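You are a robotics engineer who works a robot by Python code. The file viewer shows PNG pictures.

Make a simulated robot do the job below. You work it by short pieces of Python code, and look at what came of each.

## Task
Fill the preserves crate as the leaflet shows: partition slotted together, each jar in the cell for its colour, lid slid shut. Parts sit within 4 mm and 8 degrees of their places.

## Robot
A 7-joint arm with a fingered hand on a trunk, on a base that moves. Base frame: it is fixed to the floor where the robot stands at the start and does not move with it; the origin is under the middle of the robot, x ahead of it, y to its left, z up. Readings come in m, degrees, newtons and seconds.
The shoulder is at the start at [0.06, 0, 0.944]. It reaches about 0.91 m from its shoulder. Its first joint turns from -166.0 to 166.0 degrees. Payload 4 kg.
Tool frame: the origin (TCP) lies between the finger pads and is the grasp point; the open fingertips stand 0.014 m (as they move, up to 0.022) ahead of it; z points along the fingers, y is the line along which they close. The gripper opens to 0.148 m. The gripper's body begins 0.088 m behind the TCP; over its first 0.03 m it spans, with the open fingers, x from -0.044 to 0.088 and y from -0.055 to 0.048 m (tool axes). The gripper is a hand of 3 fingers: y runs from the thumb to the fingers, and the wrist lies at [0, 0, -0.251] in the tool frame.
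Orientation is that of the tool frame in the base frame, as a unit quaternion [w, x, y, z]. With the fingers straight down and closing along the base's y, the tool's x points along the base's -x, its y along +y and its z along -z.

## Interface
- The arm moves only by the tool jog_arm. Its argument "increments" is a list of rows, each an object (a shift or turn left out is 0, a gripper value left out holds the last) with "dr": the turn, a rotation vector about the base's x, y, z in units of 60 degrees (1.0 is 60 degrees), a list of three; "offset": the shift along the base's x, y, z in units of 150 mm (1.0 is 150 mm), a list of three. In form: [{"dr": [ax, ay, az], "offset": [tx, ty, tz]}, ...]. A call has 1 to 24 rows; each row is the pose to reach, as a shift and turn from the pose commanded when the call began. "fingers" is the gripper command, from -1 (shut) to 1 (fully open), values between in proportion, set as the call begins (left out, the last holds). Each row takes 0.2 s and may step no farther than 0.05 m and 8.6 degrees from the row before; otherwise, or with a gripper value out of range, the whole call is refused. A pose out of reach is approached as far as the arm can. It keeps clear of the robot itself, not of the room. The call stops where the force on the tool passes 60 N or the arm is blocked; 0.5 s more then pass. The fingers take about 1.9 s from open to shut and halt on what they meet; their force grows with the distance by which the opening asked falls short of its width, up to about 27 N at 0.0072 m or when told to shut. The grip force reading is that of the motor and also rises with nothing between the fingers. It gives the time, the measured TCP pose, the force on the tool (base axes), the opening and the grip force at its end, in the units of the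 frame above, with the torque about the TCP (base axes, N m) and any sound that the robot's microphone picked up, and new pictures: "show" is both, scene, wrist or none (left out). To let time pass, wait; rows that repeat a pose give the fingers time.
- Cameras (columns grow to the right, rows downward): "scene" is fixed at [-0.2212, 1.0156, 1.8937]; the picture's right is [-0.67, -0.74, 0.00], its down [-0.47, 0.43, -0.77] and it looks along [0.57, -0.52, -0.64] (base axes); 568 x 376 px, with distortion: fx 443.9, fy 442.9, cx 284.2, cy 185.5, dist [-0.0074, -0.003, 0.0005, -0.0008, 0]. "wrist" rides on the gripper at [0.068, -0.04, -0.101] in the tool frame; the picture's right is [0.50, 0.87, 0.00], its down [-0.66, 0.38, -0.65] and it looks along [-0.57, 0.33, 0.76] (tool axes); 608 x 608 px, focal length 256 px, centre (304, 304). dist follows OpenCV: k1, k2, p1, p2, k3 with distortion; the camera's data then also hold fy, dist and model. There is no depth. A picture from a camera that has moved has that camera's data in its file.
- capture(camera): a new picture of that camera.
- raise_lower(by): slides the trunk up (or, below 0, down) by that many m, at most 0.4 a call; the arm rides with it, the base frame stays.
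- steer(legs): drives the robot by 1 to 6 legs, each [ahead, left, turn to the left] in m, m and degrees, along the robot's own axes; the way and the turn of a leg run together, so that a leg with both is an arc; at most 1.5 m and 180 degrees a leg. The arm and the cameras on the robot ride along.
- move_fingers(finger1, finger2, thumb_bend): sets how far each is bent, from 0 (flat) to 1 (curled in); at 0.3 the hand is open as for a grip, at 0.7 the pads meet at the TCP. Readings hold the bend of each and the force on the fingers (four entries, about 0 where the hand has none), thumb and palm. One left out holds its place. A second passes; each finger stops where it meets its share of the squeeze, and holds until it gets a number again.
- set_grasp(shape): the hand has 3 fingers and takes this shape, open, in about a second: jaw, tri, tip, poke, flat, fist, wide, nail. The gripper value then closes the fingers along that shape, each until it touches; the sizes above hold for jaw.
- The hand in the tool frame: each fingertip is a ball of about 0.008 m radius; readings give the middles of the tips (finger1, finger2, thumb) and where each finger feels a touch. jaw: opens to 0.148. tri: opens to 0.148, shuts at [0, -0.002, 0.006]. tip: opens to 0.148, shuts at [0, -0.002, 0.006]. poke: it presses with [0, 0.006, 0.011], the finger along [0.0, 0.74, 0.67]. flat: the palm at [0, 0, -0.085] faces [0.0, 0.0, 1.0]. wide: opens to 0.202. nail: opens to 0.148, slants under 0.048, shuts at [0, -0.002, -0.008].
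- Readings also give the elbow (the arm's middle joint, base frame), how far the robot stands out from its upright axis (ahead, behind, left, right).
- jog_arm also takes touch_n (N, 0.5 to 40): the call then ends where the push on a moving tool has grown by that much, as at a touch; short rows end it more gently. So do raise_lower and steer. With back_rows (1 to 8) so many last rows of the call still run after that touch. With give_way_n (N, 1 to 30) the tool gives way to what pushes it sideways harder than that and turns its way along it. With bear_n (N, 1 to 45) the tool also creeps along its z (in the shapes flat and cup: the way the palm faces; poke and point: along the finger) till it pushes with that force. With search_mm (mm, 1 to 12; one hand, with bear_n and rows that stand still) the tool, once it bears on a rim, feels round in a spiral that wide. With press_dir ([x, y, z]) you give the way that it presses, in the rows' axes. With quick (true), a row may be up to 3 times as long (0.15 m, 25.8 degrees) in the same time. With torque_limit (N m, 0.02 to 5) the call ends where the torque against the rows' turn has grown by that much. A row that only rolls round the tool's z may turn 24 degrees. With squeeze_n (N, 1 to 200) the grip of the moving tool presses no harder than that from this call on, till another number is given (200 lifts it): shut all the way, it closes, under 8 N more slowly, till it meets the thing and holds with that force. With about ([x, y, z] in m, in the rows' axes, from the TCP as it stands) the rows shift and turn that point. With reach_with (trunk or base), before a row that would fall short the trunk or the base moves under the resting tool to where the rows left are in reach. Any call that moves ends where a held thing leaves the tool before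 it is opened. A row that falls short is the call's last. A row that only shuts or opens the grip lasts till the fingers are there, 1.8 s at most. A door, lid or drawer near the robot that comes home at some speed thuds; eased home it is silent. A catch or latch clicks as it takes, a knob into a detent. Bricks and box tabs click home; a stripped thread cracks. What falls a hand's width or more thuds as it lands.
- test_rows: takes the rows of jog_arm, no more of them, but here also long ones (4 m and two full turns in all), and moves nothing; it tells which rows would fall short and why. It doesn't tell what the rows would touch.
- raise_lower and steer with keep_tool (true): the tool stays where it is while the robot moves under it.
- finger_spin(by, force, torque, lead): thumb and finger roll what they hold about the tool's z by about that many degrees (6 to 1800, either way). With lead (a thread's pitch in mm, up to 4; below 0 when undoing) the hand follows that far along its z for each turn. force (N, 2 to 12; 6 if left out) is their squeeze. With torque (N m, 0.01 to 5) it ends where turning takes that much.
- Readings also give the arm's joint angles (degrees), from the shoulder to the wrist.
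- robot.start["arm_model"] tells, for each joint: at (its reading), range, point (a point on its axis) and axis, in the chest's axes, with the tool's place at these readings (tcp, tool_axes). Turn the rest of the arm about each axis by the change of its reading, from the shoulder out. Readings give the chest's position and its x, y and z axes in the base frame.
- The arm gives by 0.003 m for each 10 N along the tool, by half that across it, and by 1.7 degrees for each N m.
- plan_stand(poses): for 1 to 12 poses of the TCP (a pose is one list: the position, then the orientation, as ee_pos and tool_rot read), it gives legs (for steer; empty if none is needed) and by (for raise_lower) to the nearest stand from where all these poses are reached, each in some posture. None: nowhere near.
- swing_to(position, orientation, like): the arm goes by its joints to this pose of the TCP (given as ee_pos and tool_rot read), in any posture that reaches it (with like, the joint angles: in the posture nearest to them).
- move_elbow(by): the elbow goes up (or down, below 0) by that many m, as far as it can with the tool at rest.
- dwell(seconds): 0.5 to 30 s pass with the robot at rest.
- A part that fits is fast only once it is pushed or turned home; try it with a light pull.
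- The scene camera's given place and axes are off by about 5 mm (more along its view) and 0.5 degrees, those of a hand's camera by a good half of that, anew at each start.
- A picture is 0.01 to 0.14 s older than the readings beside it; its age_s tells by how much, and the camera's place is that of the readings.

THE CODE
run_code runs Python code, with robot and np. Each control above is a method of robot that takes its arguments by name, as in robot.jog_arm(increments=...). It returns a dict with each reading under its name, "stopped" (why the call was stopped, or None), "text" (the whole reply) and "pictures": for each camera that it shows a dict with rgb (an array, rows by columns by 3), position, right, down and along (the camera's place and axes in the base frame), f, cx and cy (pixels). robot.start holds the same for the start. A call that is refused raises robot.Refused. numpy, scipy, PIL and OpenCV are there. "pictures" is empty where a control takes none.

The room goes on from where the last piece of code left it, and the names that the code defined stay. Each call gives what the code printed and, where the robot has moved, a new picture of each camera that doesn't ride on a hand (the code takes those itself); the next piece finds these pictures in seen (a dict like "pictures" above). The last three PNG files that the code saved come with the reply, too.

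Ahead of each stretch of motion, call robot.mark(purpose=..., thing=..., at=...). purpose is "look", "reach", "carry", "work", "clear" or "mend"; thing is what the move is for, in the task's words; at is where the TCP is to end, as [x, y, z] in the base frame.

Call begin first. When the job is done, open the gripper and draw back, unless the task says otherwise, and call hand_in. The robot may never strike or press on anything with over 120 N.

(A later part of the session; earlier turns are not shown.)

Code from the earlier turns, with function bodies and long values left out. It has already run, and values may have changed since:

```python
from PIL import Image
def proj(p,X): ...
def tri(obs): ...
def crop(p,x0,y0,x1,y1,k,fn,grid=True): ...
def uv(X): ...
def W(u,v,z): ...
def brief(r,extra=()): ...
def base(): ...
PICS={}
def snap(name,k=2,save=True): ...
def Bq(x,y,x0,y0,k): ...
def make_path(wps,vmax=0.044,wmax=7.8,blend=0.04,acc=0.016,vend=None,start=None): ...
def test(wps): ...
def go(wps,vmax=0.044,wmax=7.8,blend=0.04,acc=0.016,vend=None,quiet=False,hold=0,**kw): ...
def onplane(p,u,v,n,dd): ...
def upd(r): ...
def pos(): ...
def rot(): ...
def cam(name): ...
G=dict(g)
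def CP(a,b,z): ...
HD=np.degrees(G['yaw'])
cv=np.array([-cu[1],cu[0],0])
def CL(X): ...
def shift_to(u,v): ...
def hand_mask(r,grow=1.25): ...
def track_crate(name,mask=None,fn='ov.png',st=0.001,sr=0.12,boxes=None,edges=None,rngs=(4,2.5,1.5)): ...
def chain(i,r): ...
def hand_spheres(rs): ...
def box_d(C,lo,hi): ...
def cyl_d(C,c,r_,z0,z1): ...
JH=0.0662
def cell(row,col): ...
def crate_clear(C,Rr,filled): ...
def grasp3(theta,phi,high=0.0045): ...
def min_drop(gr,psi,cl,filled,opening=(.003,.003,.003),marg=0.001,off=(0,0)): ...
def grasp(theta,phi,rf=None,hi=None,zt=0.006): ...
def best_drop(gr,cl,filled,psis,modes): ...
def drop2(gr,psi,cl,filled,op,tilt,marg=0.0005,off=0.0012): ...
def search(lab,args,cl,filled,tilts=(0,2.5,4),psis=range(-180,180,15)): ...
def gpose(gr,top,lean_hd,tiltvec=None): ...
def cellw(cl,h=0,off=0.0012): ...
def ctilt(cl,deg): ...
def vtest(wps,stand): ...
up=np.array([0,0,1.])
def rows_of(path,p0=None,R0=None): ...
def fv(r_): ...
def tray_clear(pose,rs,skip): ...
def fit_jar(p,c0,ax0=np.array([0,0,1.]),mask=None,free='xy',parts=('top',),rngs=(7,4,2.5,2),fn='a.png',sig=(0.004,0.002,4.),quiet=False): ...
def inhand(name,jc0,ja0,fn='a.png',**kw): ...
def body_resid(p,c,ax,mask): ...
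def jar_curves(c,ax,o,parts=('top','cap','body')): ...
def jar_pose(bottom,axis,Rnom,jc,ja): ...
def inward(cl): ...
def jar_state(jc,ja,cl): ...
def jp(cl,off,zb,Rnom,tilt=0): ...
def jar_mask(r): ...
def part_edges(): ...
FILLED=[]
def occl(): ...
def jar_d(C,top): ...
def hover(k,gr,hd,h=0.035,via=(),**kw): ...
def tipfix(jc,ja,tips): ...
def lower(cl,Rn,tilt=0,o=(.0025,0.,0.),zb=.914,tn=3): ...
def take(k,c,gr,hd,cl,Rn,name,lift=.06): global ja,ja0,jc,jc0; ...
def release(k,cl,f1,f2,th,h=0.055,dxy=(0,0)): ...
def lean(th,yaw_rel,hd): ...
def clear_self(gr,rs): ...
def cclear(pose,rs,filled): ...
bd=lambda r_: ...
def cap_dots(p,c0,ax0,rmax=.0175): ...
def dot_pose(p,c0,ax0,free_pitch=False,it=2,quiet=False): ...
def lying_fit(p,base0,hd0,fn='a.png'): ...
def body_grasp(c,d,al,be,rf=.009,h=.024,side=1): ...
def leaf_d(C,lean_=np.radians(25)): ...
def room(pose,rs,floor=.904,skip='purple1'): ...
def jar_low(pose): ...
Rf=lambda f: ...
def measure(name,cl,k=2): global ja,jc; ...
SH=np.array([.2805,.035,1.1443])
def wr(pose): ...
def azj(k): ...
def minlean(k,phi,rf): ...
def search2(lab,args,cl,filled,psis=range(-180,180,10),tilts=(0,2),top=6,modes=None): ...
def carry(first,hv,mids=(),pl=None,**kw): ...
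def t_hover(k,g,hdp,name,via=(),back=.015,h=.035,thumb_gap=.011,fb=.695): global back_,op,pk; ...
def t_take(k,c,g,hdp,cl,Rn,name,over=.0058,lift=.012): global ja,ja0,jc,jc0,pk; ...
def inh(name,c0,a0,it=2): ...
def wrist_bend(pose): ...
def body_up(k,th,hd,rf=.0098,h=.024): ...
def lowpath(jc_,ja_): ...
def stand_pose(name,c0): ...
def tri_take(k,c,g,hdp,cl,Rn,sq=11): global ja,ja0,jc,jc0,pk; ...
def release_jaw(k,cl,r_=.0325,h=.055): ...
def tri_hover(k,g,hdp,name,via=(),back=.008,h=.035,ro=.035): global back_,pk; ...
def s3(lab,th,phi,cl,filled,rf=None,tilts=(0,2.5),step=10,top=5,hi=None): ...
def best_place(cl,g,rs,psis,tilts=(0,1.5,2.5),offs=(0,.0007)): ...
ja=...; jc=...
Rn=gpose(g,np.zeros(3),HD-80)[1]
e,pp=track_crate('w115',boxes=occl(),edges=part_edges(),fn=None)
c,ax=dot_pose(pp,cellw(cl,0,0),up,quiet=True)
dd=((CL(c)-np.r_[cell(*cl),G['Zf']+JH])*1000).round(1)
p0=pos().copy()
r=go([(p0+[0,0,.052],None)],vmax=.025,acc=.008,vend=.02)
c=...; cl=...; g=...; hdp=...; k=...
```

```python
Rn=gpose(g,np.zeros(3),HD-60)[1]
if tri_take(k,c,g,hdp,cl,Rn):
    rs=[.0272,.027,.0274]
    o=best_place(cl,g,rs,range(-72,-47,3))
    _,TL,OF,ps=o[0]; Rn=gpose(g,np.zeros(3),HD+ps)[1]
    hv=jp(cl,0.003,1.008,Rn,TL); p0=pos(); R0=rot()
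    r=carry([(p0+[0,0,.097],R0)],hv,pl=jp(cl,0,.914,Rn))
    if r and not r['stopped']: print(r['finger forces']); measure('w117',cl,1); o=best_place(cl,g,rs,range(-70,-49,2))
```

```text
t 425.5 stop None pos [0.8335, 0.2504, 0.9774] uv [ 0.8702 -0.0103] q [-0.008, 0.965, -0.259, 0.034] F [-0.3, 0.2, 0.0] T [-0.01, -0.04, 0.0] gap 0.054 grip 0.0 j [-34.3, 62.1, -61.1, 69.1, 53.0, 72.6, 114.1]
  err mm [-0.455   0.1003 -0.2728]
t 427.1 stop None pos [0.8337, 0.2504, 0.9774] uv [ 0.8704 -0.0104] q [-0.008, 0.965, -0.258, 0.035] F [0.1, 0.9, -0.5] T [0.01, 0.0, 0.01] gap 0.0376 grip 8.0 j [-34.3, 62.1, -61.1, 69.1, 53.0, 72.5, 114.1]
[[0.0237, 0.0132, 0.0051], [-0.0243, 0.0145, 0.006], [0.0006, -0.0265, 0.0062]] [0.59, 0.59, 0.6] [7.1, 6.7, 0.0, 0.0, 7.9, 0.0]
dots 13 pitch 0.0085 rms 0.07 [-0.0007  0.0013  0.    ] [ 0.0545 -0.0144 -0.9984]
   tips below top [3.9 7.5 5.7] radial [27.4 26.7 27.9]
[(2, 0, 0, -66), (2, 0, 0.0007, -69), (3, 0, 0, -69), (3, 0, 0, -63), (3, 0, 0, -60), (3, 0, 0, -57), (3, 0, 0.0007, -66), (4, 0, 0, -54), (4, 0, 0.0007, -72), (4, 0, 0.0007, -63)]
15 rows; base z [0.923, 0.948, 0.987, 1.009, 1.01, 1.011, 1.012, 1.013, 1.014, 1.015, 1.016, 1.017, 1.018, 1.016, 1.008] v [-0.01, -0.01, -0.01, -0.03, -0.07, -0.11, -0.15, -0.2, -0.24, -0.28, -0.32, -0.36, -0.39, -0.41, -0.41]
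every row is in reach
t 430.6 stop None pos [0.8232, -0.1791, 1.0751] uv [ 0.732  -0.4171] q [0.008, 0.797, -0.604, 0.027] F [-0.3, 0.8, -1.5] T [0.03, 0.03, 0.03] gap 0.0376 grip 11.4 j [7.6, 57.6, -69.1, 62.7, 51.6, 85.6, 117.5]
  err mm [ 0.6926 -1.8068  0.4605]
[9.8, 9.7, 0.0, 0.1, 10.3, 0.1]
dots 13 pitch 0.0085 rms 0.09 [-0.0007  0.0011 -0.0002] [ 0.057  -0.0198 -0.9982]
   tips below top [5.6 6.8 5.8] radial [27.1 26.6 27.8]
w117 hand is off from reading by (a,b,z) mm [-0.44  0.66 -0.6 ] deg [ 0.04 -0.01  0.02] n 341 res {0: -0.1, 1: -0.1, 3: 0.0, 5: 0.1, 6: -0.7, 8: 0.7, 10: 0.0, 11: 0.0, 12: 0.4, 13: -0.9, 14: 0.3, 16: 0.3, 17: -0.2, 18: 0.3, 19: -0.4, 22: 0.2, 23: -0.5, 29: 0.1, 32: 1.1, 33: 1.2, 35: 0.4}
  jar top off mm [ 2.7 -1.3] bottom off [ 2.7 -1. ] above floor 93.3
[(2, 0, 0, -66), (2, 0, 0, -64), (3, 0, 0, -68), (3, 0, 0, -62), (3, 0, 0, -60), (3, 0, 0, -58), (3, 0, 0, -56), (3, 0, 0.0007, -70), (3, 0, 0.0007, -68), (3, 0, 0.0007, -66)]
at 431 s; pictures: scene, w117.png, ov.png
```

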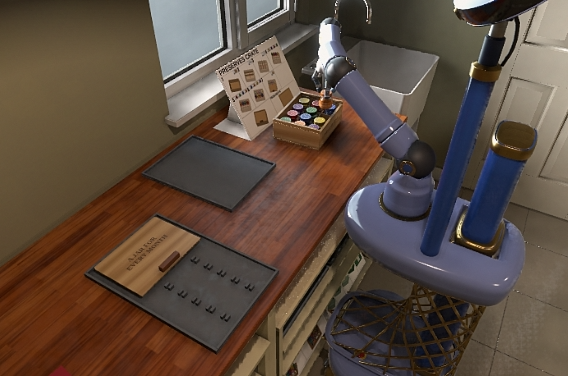

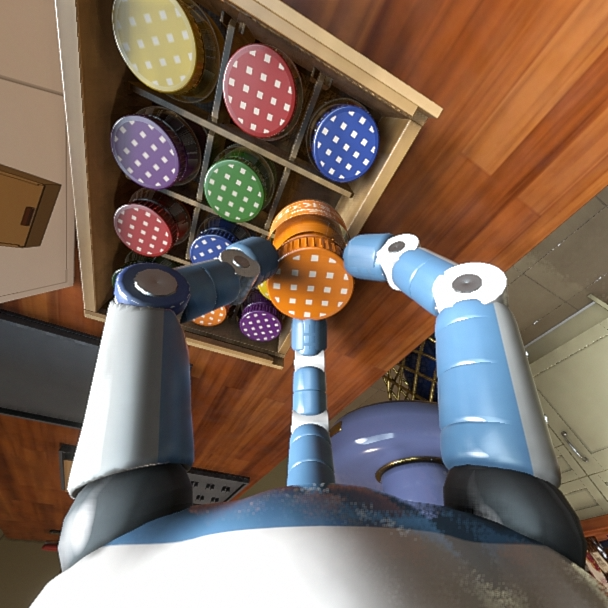

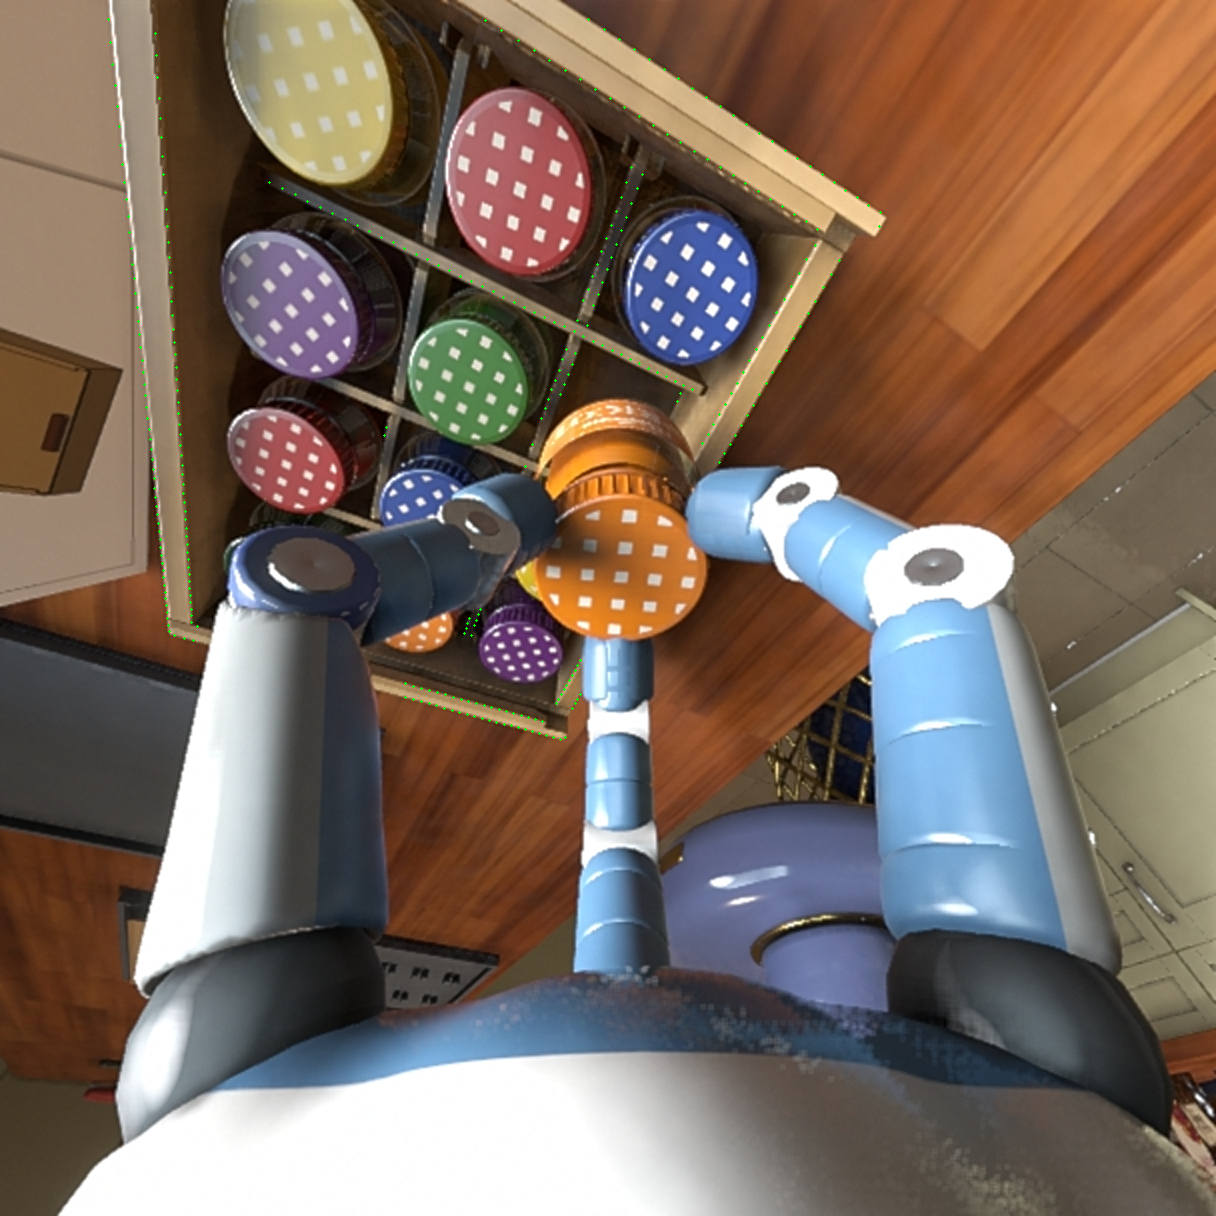

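```python
Rn=gpose(g,np.zeros(3),HD-63)[1]
r=lower(cl,Rn,0,o=(.0025,0,0),zb=.917)
top,bot=jar_state(jc,ja,cl)
if bot[2]-G['Zf']<.007:
    r=release_jaw(k,cl,.0302,h=.06); snap('w118')
    e,pp=track_crate('w118',boxes=occl(),edges=part_edges(),fn=None)
    for k_ in FILLED:
        try:
            c,ax=dot_pose(pp,cellw(k_,0,0),up,quiet=True); print(k_,((CL(c)-np.r_[cell(*k_),G['Zf']+JH])*1000).round(1),np.degrees(np.arccos(ax[2])).round(1))
        except Exception as ex: print(k_,'hidden')
```

```text
t 434.8 stop None pos [0.8206, -0.178, 0.9836] uv [ 0.7298 -0.4152] q [0.008, 0.811, -0.585, 0.026] F [-0.7, 0.6, -1.3] T [-0.01, -0.02, 0.02] gap 0.0377 grip 11.5 j [5.4, 63.1, -66.0, 72.2, 56.3, 74.8, 110.5]
  err mm [ 0.5843  0.9092 -0.257 ]
[10.0, 10.2, 0.1, 0.1, 11.2, 0.0] [[0.0237, 0.0133, 0.0058], [-0.0244, 0.0139, 0.005], [0.0006, -0.0265, 0.0062]]
  jar top off mm [0.9 0.6] bottom off [0.7 1. ] above floor 2.0
  jar top off mm [0.9 0.6] bottom off [0.7 1. ] above floor 2.0
t 437.6 stop None pos [0.8198, -0.1768, 1.0431] uv [ 0.7294 -0.4139] q [0.008, 0.811, -0.585, 0.027] F [0.6, 0.0, -0.5] T [0.02, 0.02, 0.0] gap 0.0458 grip 0.2 j [6.0, 58.7, -67.9, 67.9, 52.5, 80.8, 113.0]
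[[0.0259, 0.0151, 0.0067], [-0.0255, 0.0148, 0.0056], [0.0, -0.0306, 0.0063]] [0.0, 0.0, 0.1, 0.0, 0.0, 0.0]
w118 hand is off from reading by (a,b,z) mm [-0.63 -0.08 -1.42] deg [ 0.11 -0.02 -0.05] n 324 res {0: -0.1, 1: -0.1, 32: 1.1, 3: 0.0, 33: 1.1, 5: 0.0, 6: -1.1, 8: 0.7, 10: -0.1, 11: -0.1, 12: 0.8, 13: -0.5, 16: 0.8, 17: 0.4, 18: 0.6, 19: -0.6, 22: 0.0, 23: -0.2}
(0, 0) [-32.  -69.2  65.1] 39.0
(0, 1) [ 0.5 -0.4 -0.2] 0.4
(0, 3) [0.2 0.3 0.1] 1.4
(0, 2) [ 2.   0.9 -0.3] 0.3
(1, 0) [0.4 1.1 0.6] 0.3
(1, 3) [ 1.  -1.1 -0.2] 0.5
(1, 1) hidden
(1, 2) [ 0.5  0.8 -0.2] 0.2
(2, 0) [1.  1.4 0.2] 0.2
(2, 1) [0.4 1.4 0.4] 0.0
(2, 3) [-0.4  1.4 -0.2] 0.1
(2, 2) [0.8 0.4 0.1] 0.5
at 438 s; pictures: scene, w118.png
```

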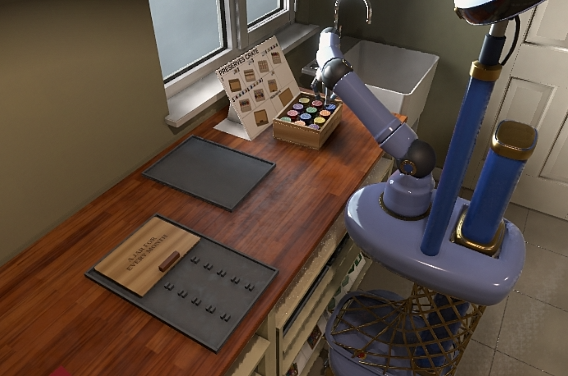

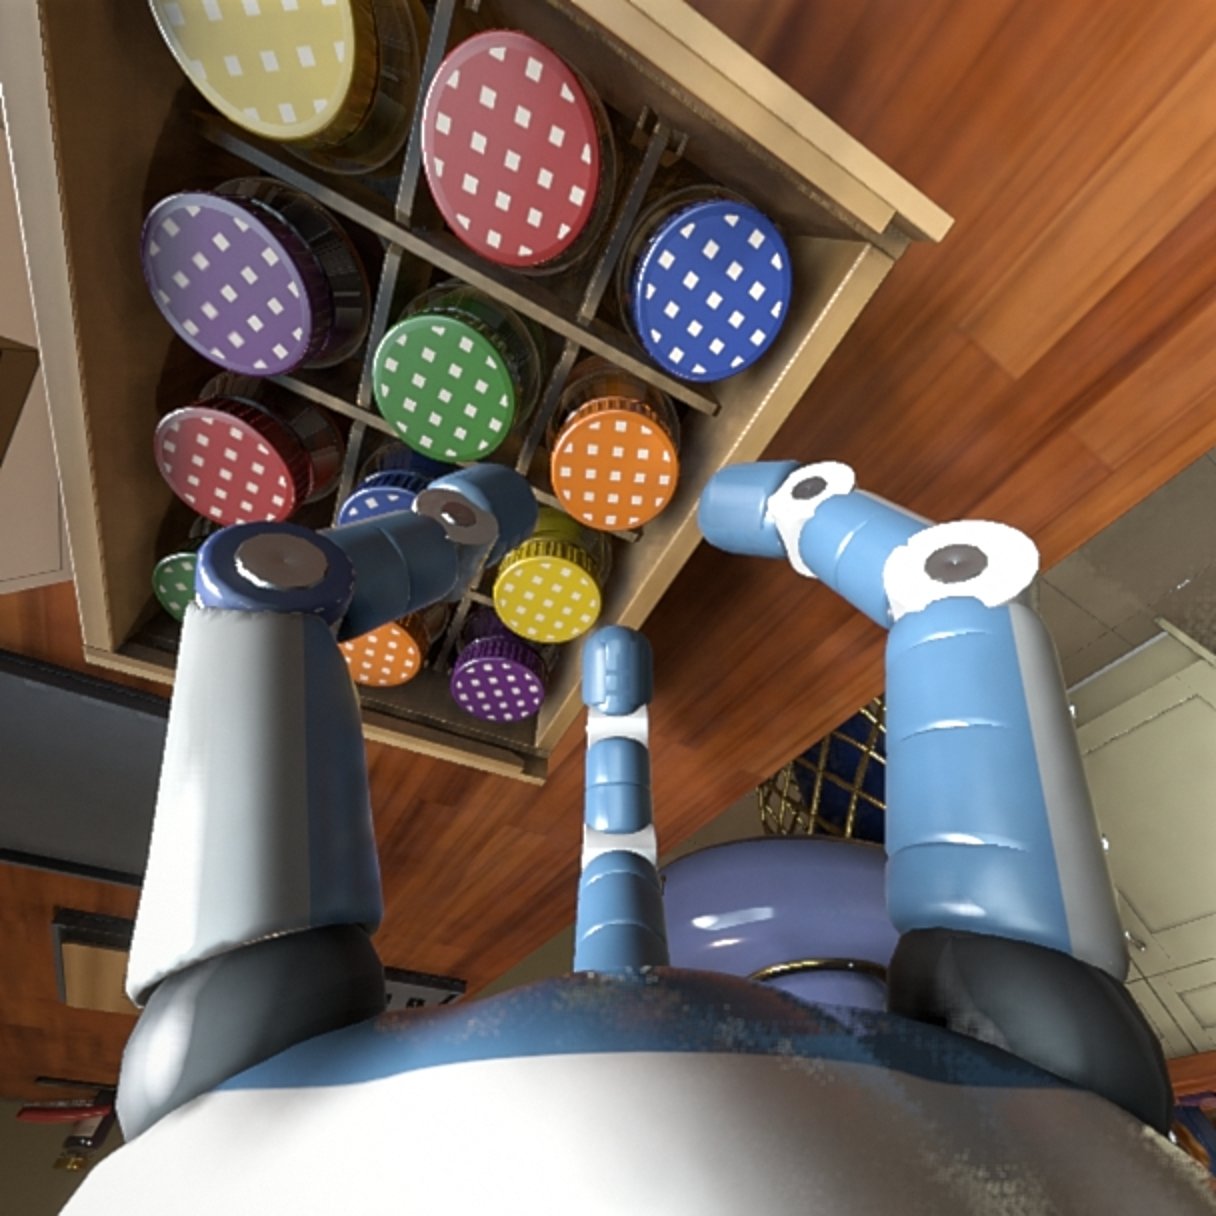

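```python
LC=W(.86,.475,.92); out=[]
for n,p_ in PICS.items():
    try: p=cam(n)
    except Exception: continue
    d=(LC-np.array(p['position']))
    if d@np.array(p['along'])<=.05: continue
    px=proj(p,LC)[0]; ph=proj(p,W(.79,.475,.93))[0]
    if (0<px[0]<608 and 0<px[1]<480) or (0<ph[0]<608 and 0<ph[1]<480): out.append((n,round(float(np.linalg.norm(d)),2),px.round().tolist(),ph.round().tolist()))
for o in out: print(o)
ims=[PICS[n]['rgb'] for n in ('w5','w6','w8','w35')]
Image.fromarray(np.vstack([np.hstack(ims[:2]),np.hstack(ims[2:])])).save('a.png')
sc=robot.capture(camera='scene')['pictures']['scene']; crop(sc,75,200,290,360,5,'b.png')
```

```text
('w1', 1.09, [461.0, 352.0], [480.0, 343.0])
('w0', 1.01, [492.0, 409.0], [511.0, 400.0])
('w5', 0.35, [443.0, 277.0], [402.0, 256.0])
('w6', 0.27, [468.0, 314.0], [414.0, 291.0])
('w7', 0.25, [491.0, 349.0], [431.0, 327.0])
('w8', 0.29, [450.0, 295.0], [400.0, 271.0])
('w15', 0.34, [552.0, 338.0], [514.0, 319.0])
('w16', 0.33, [586.0, 369.0], [547.0, 354.0])
('w17', 0.36, [533.0, 322.0], [496.0, 303.0])
('w22', 0.41, [527.0, 389.0], [493.0, 381.0])
('w23', 0.42, [507.0, 373.0], [475.0, 363.0])
('w24', 0.88, [597.0, 443.0], [644.0, 436.0])
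('w27', 0.87, [597.0, 454.0], [644.0, 448.0])
('w28', 0.38, [538.0, 367.0], [502.0, 355.0])
('w29', 0.39, [519.0, 347.0], [485.0, 333.0])
('w35', 0.36, [314.0, 406.0], [347.0, 388.0])
('w36', 0.37, [314.0, 390.0], [344.0, 370.0])
('j1', 0.46, [0.0, 284.0], [42.0, 335.0])
('j2', 0.44, [-37.0, 302.0], [13.0, 356.0])
('j3', 0.48, [47.0, 262.0], [80.0, 308.0])
('w56', 0.45, [270.0, 428.0], [310.0, 450.0])
('w67', 0.72, [334.0, 354.0], [359.0, 363.0])
('w68', 0.72, [332.0, 381.0], [358.0, 390.0])
('w69', 0.72, [333.0, 369.0], [358.0, 378.0])
at 438 s; pictures: a.png, b.png
```

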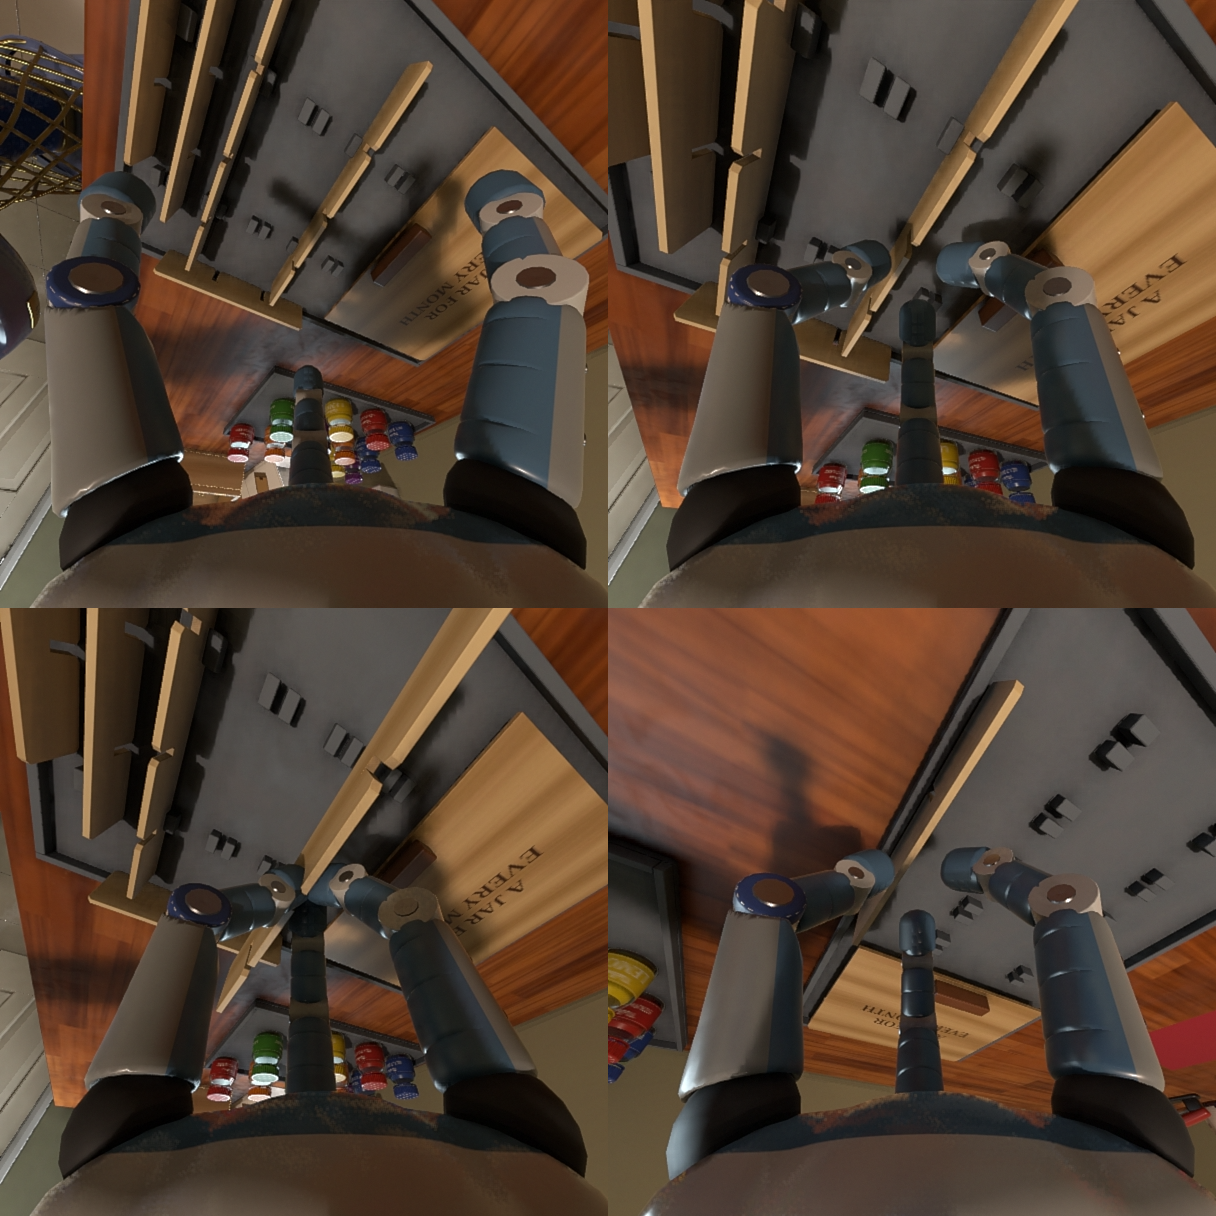

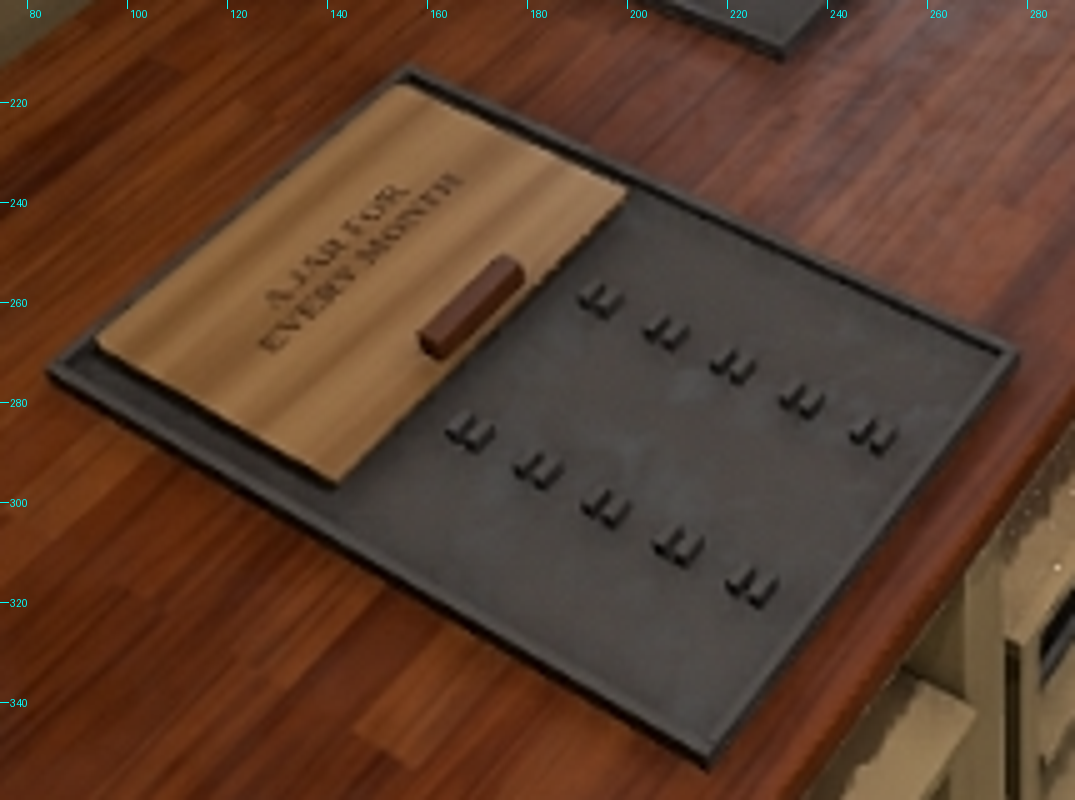

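```python
crop(PICS['w5'],310,110,608,375,4,'a.png')
crop(PICS['w56'],180,320,400,490,5,'b.png')
crop(PICS['w35'],185,325,445,465,4,'c.png')
```

```text
at 438 s; pictures: a.png, b.png, c.png
```

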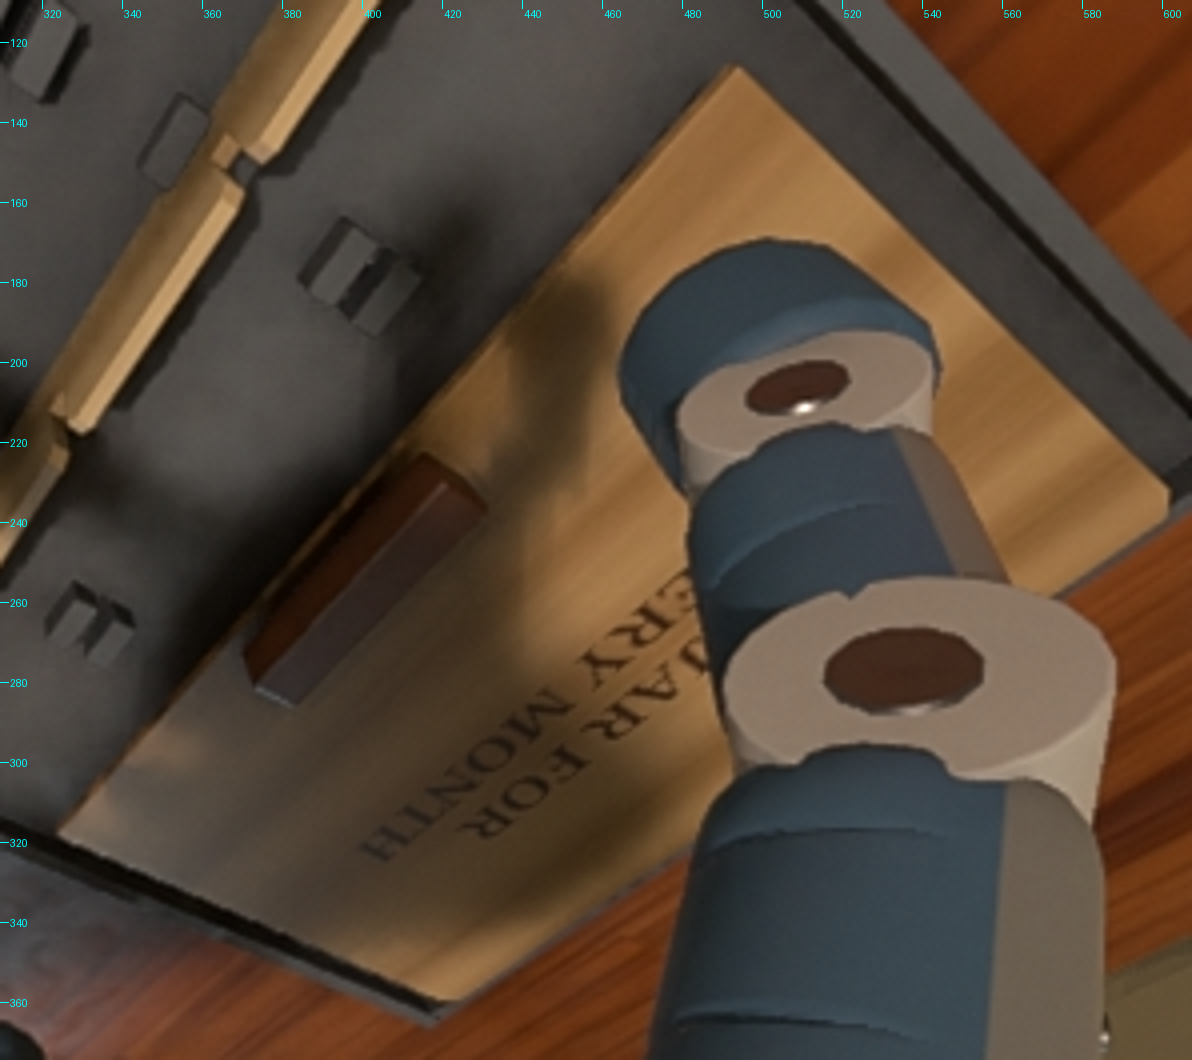

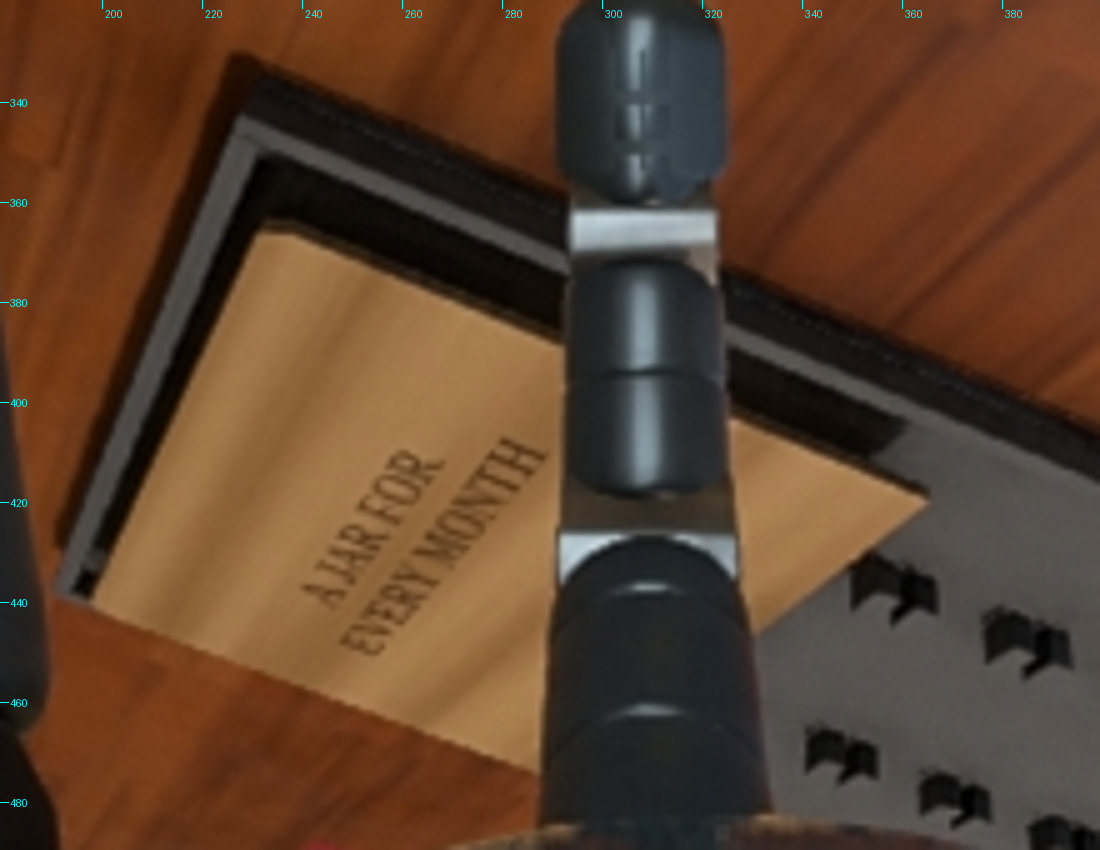

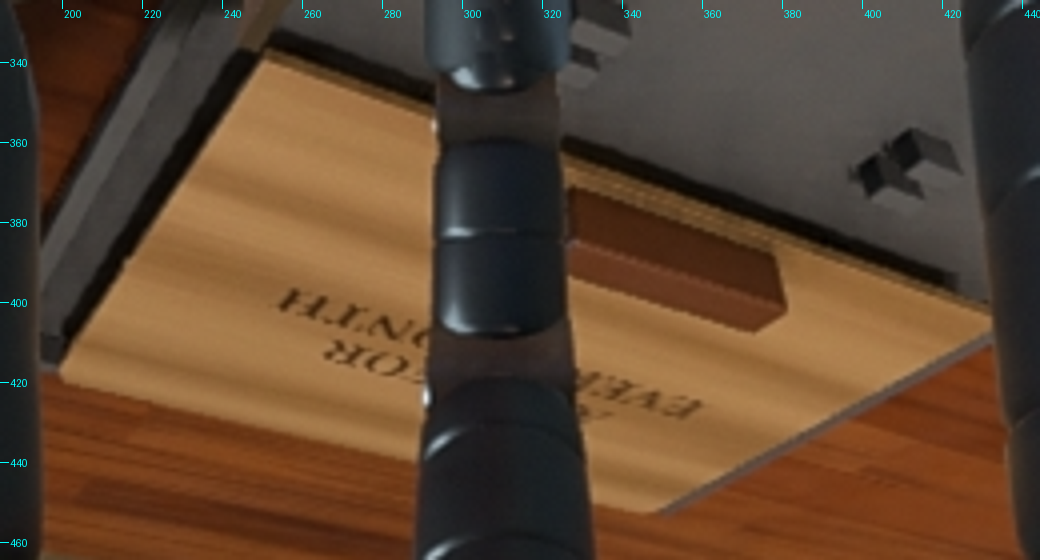

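```python
A5=lambda x,y:(cam('w5'),*Bq(x,y,310,110,4)); A56=lambda x,y:(cam('w56'),*Bq(x,y,180,320,5)); A35=lambda x,y:(cam('w35'),*Bq(x,y,185,325,4))
def T2(lab,*obs):
    X=tri(list(obs)); X0=X[0] if isinstance(X,tuple) else X; print(lab,uv(X0),round(float(X0[2]),4),[np.round(proj(o[0],X0)[0]-o[1:],1).tolist() for o in obs]); return X0
T2('near-right',A5(58,835),A56(928,502),A35(265,62))
T2('far-right a',A5(432,998),A56(285,234)); T2('far-right b',A5(460,1003),A56(258,235))
T2('far-left',A5(1168,502),A35(660,513),A56(90,600))
T2('h top near-left',A5(452,478),A35(787,310)); T2('h top far-left',A5(487,512),A35(757,333)); T2('h bot near-left',A5(425,452),A35(773,255))
T2('h top near-right',A5(255,688),A35(567,243)); T2('h bot near-right',A5(243,660),A35(572,187))
```

```text
near-right [0.768  0.3522] 0.9281 [[-0.2, 0.1], [-0.5, 0.2], [-0.0, -0.6]]
far-right a [0.9456 0.3491] 0.9273 [[0.9, 0.4], [1.1, -0.5]]
far-right b [0.9527 0.3536] 0.9289 [[-0.3, -0.1], [-0.4, 0.2]]
far-left [0.9551 0.5959] 0.9255 [[2.3, -1.3], [-1.7, -1.1], [0.2, 1.0]]
h top near-left [0.7768 0.5098] 0.9438 [[0.1, 0.2], [0.1, -0.2]]
h top far-left [0.7888 0.5083] 0.9458 [[-0.1, -0.2], [-0.1, 0.2]]
h bot near-left [0.7762 0.5089] 0.9279 [[0.1, 0.2], [0.1, -0.1]]
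h top near-right [0.7764 0.439 ] 0.9442 [[0.3, 0.6], [0.5, -0.6]]
h bot near-right [0.7745 0.4394] 0.9302 [[-0.3, -0.5], [-0.4, 0.5]]
at 438 s; pictures: none, as the robot has not moved
```

```python
LH=16.8; lu=np.array([np.cos(np.radians(LH)),np.sin(np.radians(LH)),0]); lv=np.cross(up,lu)
HC=W(.7826,.4742,.928)   # handle centre on the plate's top
def lid_grip(HC,hd,th=11,ht=.0073):
    R=lean(th,-90,hd); r_=(.0125+.0112)/np.cos(np.radians(th))/1.5; e=np.array([np.cos(np.radians(hd)),np.sin(np.radians(hd)),0])
    thumb=HC-e*(.00625+.0056)+ht*up
    return thumb-R.apply([0,-r_,.006]),R
pk=lid_grip(HC,LH)
p_in=lid_grip(CP(-.257,0,G['Hl']+.005),HD); p_end=lid_grip(CP(-.083,0,G['Hl']+.005),HD)
for v_ in (.03,.06,.09):
    sh=SH+shift_to(.217,v_); f=lambda p_,dz=0: round(float(np.linalg.norm(p_[0]+[0,0,dz]+p_[1].apply([0,0,-.251])-sh)),3)
    print(v_,f(pk),f(pk,.12),f(p_in),f(p_end),vtest([(W(.74,0,1.06),lean(8,-160,17)),(pk[0]+[0,0,.05],pk[1]),pk,(pk[0]+[0,0,.1],pk[1]),(W(.65,.05,1.06),pk[1]),(p_in[0]+[0,0,.04],p_in[1]),p_in,p_end],(.217,v_))[:120])
print(uv(p_in[0]),uv(p_end[0]))
crop(PICS['w108'],170,85,290,175,8,'a.png'); crop(PICS['w118'],400,70,500,160,9,'b.png'); crop(PICS['w83'],90,0,230,110,7,'c.png')
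```

```text
0.03 0.642 0.662 0.489 0.574 every row is in reach
0.06 0.622 0.642 0.515 0.596 every row is in reach
0.09 0.602 0.623 0.542 0.619 every row is in reach
[ 0.5315 -0.3983] [ 0.705  -0.3858]
at 438 s; pictures: scene, a.png, b.png, c.png
```

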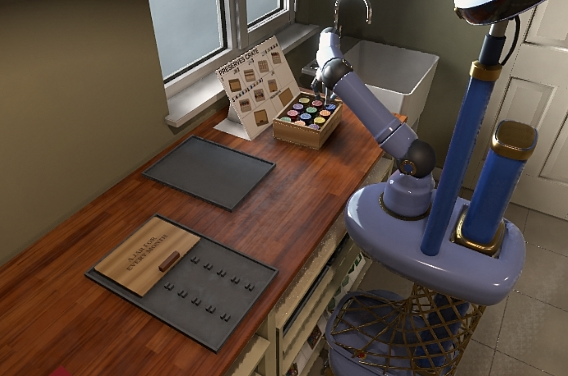

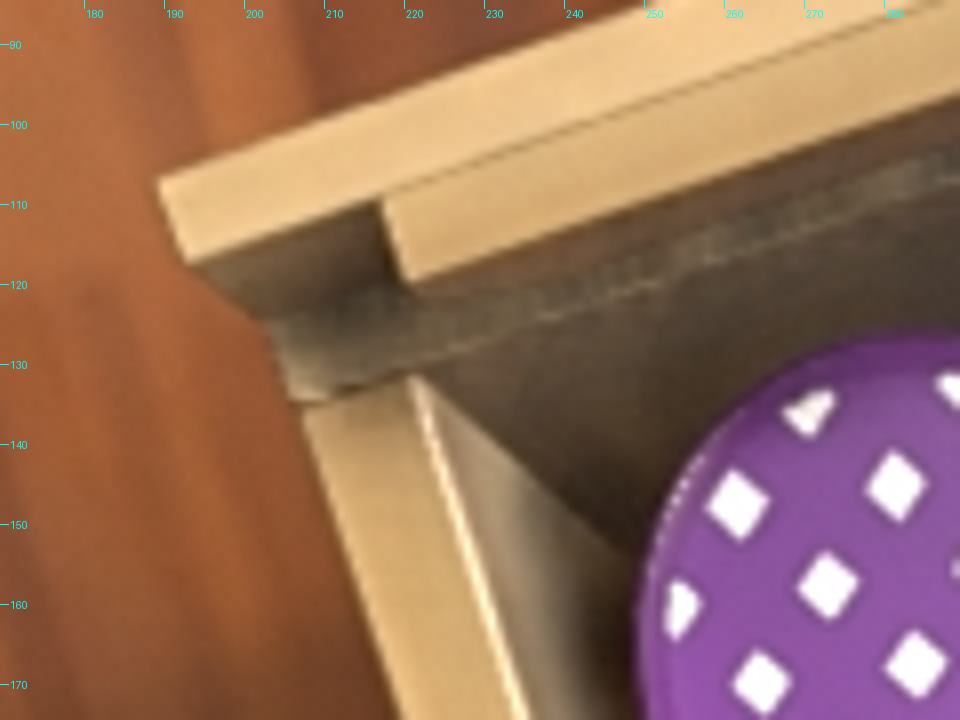

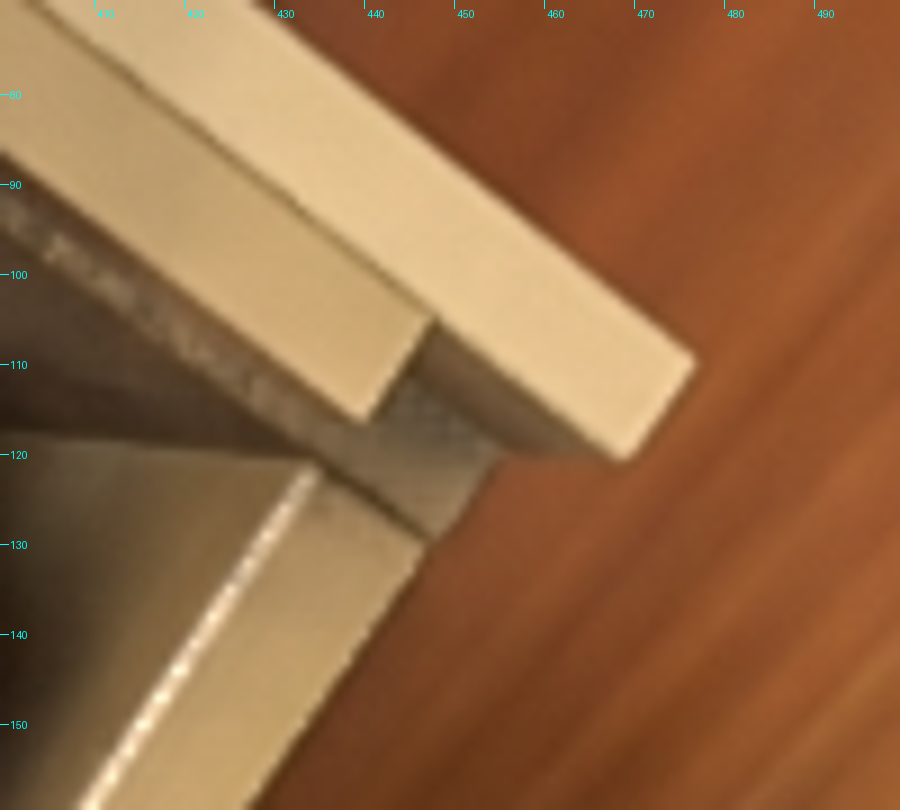

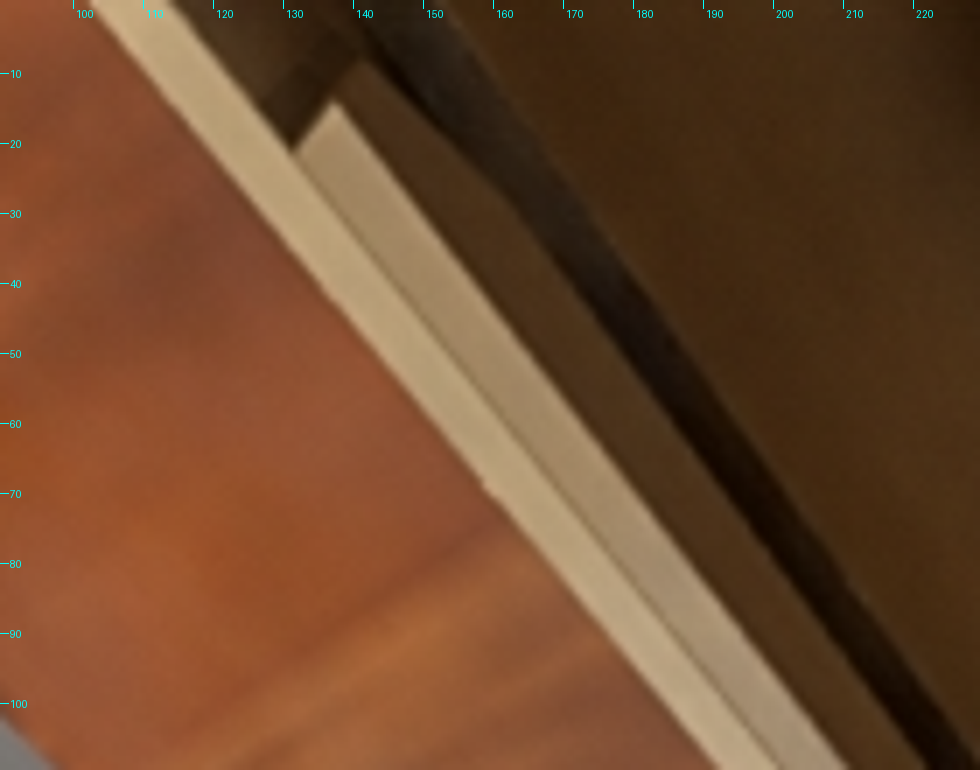

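```python
e,pp=track_crate('w83',hand_mask(PICS['w83']['r'],1.6),fn=None,boxes=occl(),edges=part_edges(),st=.002)
for lab,px in (('top front',(337,102)),('bottom front',(368,60)),('bevel end',(505,195)),('bottom',(920,760)),('top',(845,765)),('ledge',(700,335)),('ledge2',(975,750))):
    X=onplane(pp,*Bq(*px,90,0,7),cv,CP(0,-G['Bi'],1)@cv); print(lab,CL(X).round(4))
robot.mark(purpose='reach',thing='lid',at=[float(a) for a in pk[0]])
print(base(),uv(base()))
r=upd(robot.steer(legs=[[0,.11,0]])); print(r['robot x, y, heading'],uv(base()),r['stopped'],r['chest position']); brief(r)
```

```text
w83 hand is off from reading by (a,b,z) mm [ 0.61 -1.01  0.62] deg [-0.02 -0.02  0.08] n 142 res {32: 0.4, 34: -0.1, 35: 0.1, 5: 0.3, 6: -0.4, 12: 0.4, 13: -0.2, 17: 0.0}
top front [-0.0838 -0.1176  0.9983]
bottom front [-0.084  -0.1176  0.9938]
bevel end [-0.0766 -0.1176  0.991 ]
bottom [-0.0418 -0.1176  0.991 ]
top [-0.046  -0.1176  0.9984]
ledge [-0.0657 -0.1176  0.983 ]
ledge2 [-0.0387 -0.1176  0.9847]
[ 0.2217  0.0185 16.8   ] [ 0.2171 -0.0486]
[0.1902, 0.1226, 16.9] [0.2186 0.0591] None [0.1909, 0.1218, 1.142]
t 439.3 stop None pos [0.7882, -0.0739, 1.0429] uv [ 0.73   -0.3062] q [0.009, 0.811, -0.585, 0.027] F [-0.2, 0.3, 0.7] T [0.01, -0.01, 0.02] gap 0.0458 grip 0.1 j [5.8, 58.6, -67.9, 68.2, 52.4, 80.7, 112.9]
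at 439 s; pictures: scene
```

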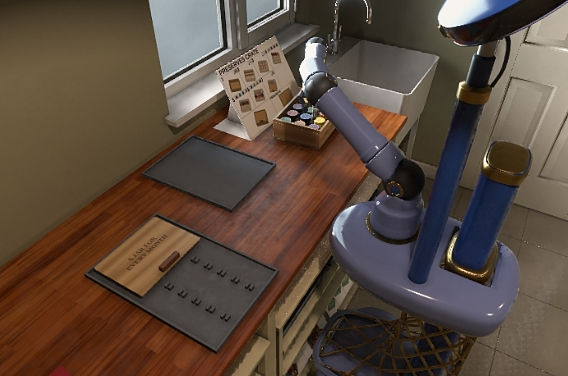

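```python
SH=np.array(r['chest position'])+0.06*np.array(r['chest axes'][0]); SH[2]=1.144
hvp=(pk[0]+[0,0,.045],pk[1])
wps=[(W(.75,.05,1.05),lean(6,-165,17)),(pk[0]-.04*lv+[0,0,.085],pk[1]),hvp]
path=make_path(wps,.046,8,.04,.016,None); print(len(path),min(min(cclear(p_,[.03]*3,FILLED)) for p_ in path))
tt=test(path[1::2]+[hvp,pk]).split('fingertips')[0]; print(tt)
if 'every row' in tt:
    r=go(wps,vmax=.046,wmax=8,hold=1,fingers=fv(.0265))
    snap('w119'); print(r['fingertips'])
```

```text
26 13.6
every row is in reach

t 445.6 stop None pos [0.6087, 0.6891, 0.9886] uv [0.7869 0.4755] q [0.058, 0.593, 0.8, 0.078] F [-0.3, -0.7, -0.2] T [-0.01, 0.01, 0.01] gap 0.0384 grip 0.0 j [-56.2, 60.0, -33.6, 51.1, 23.6, 66.2, 31.9]
  err mm [ 1.3825  0.8437 -0.4566]
[[0.0229, 0.0144, 0.0063], [-0.0231, 0.0128, 0.0057], [-0.0005, -0.0271, 0.0059]]
at 446 s; pictures: scene, w119.png
```

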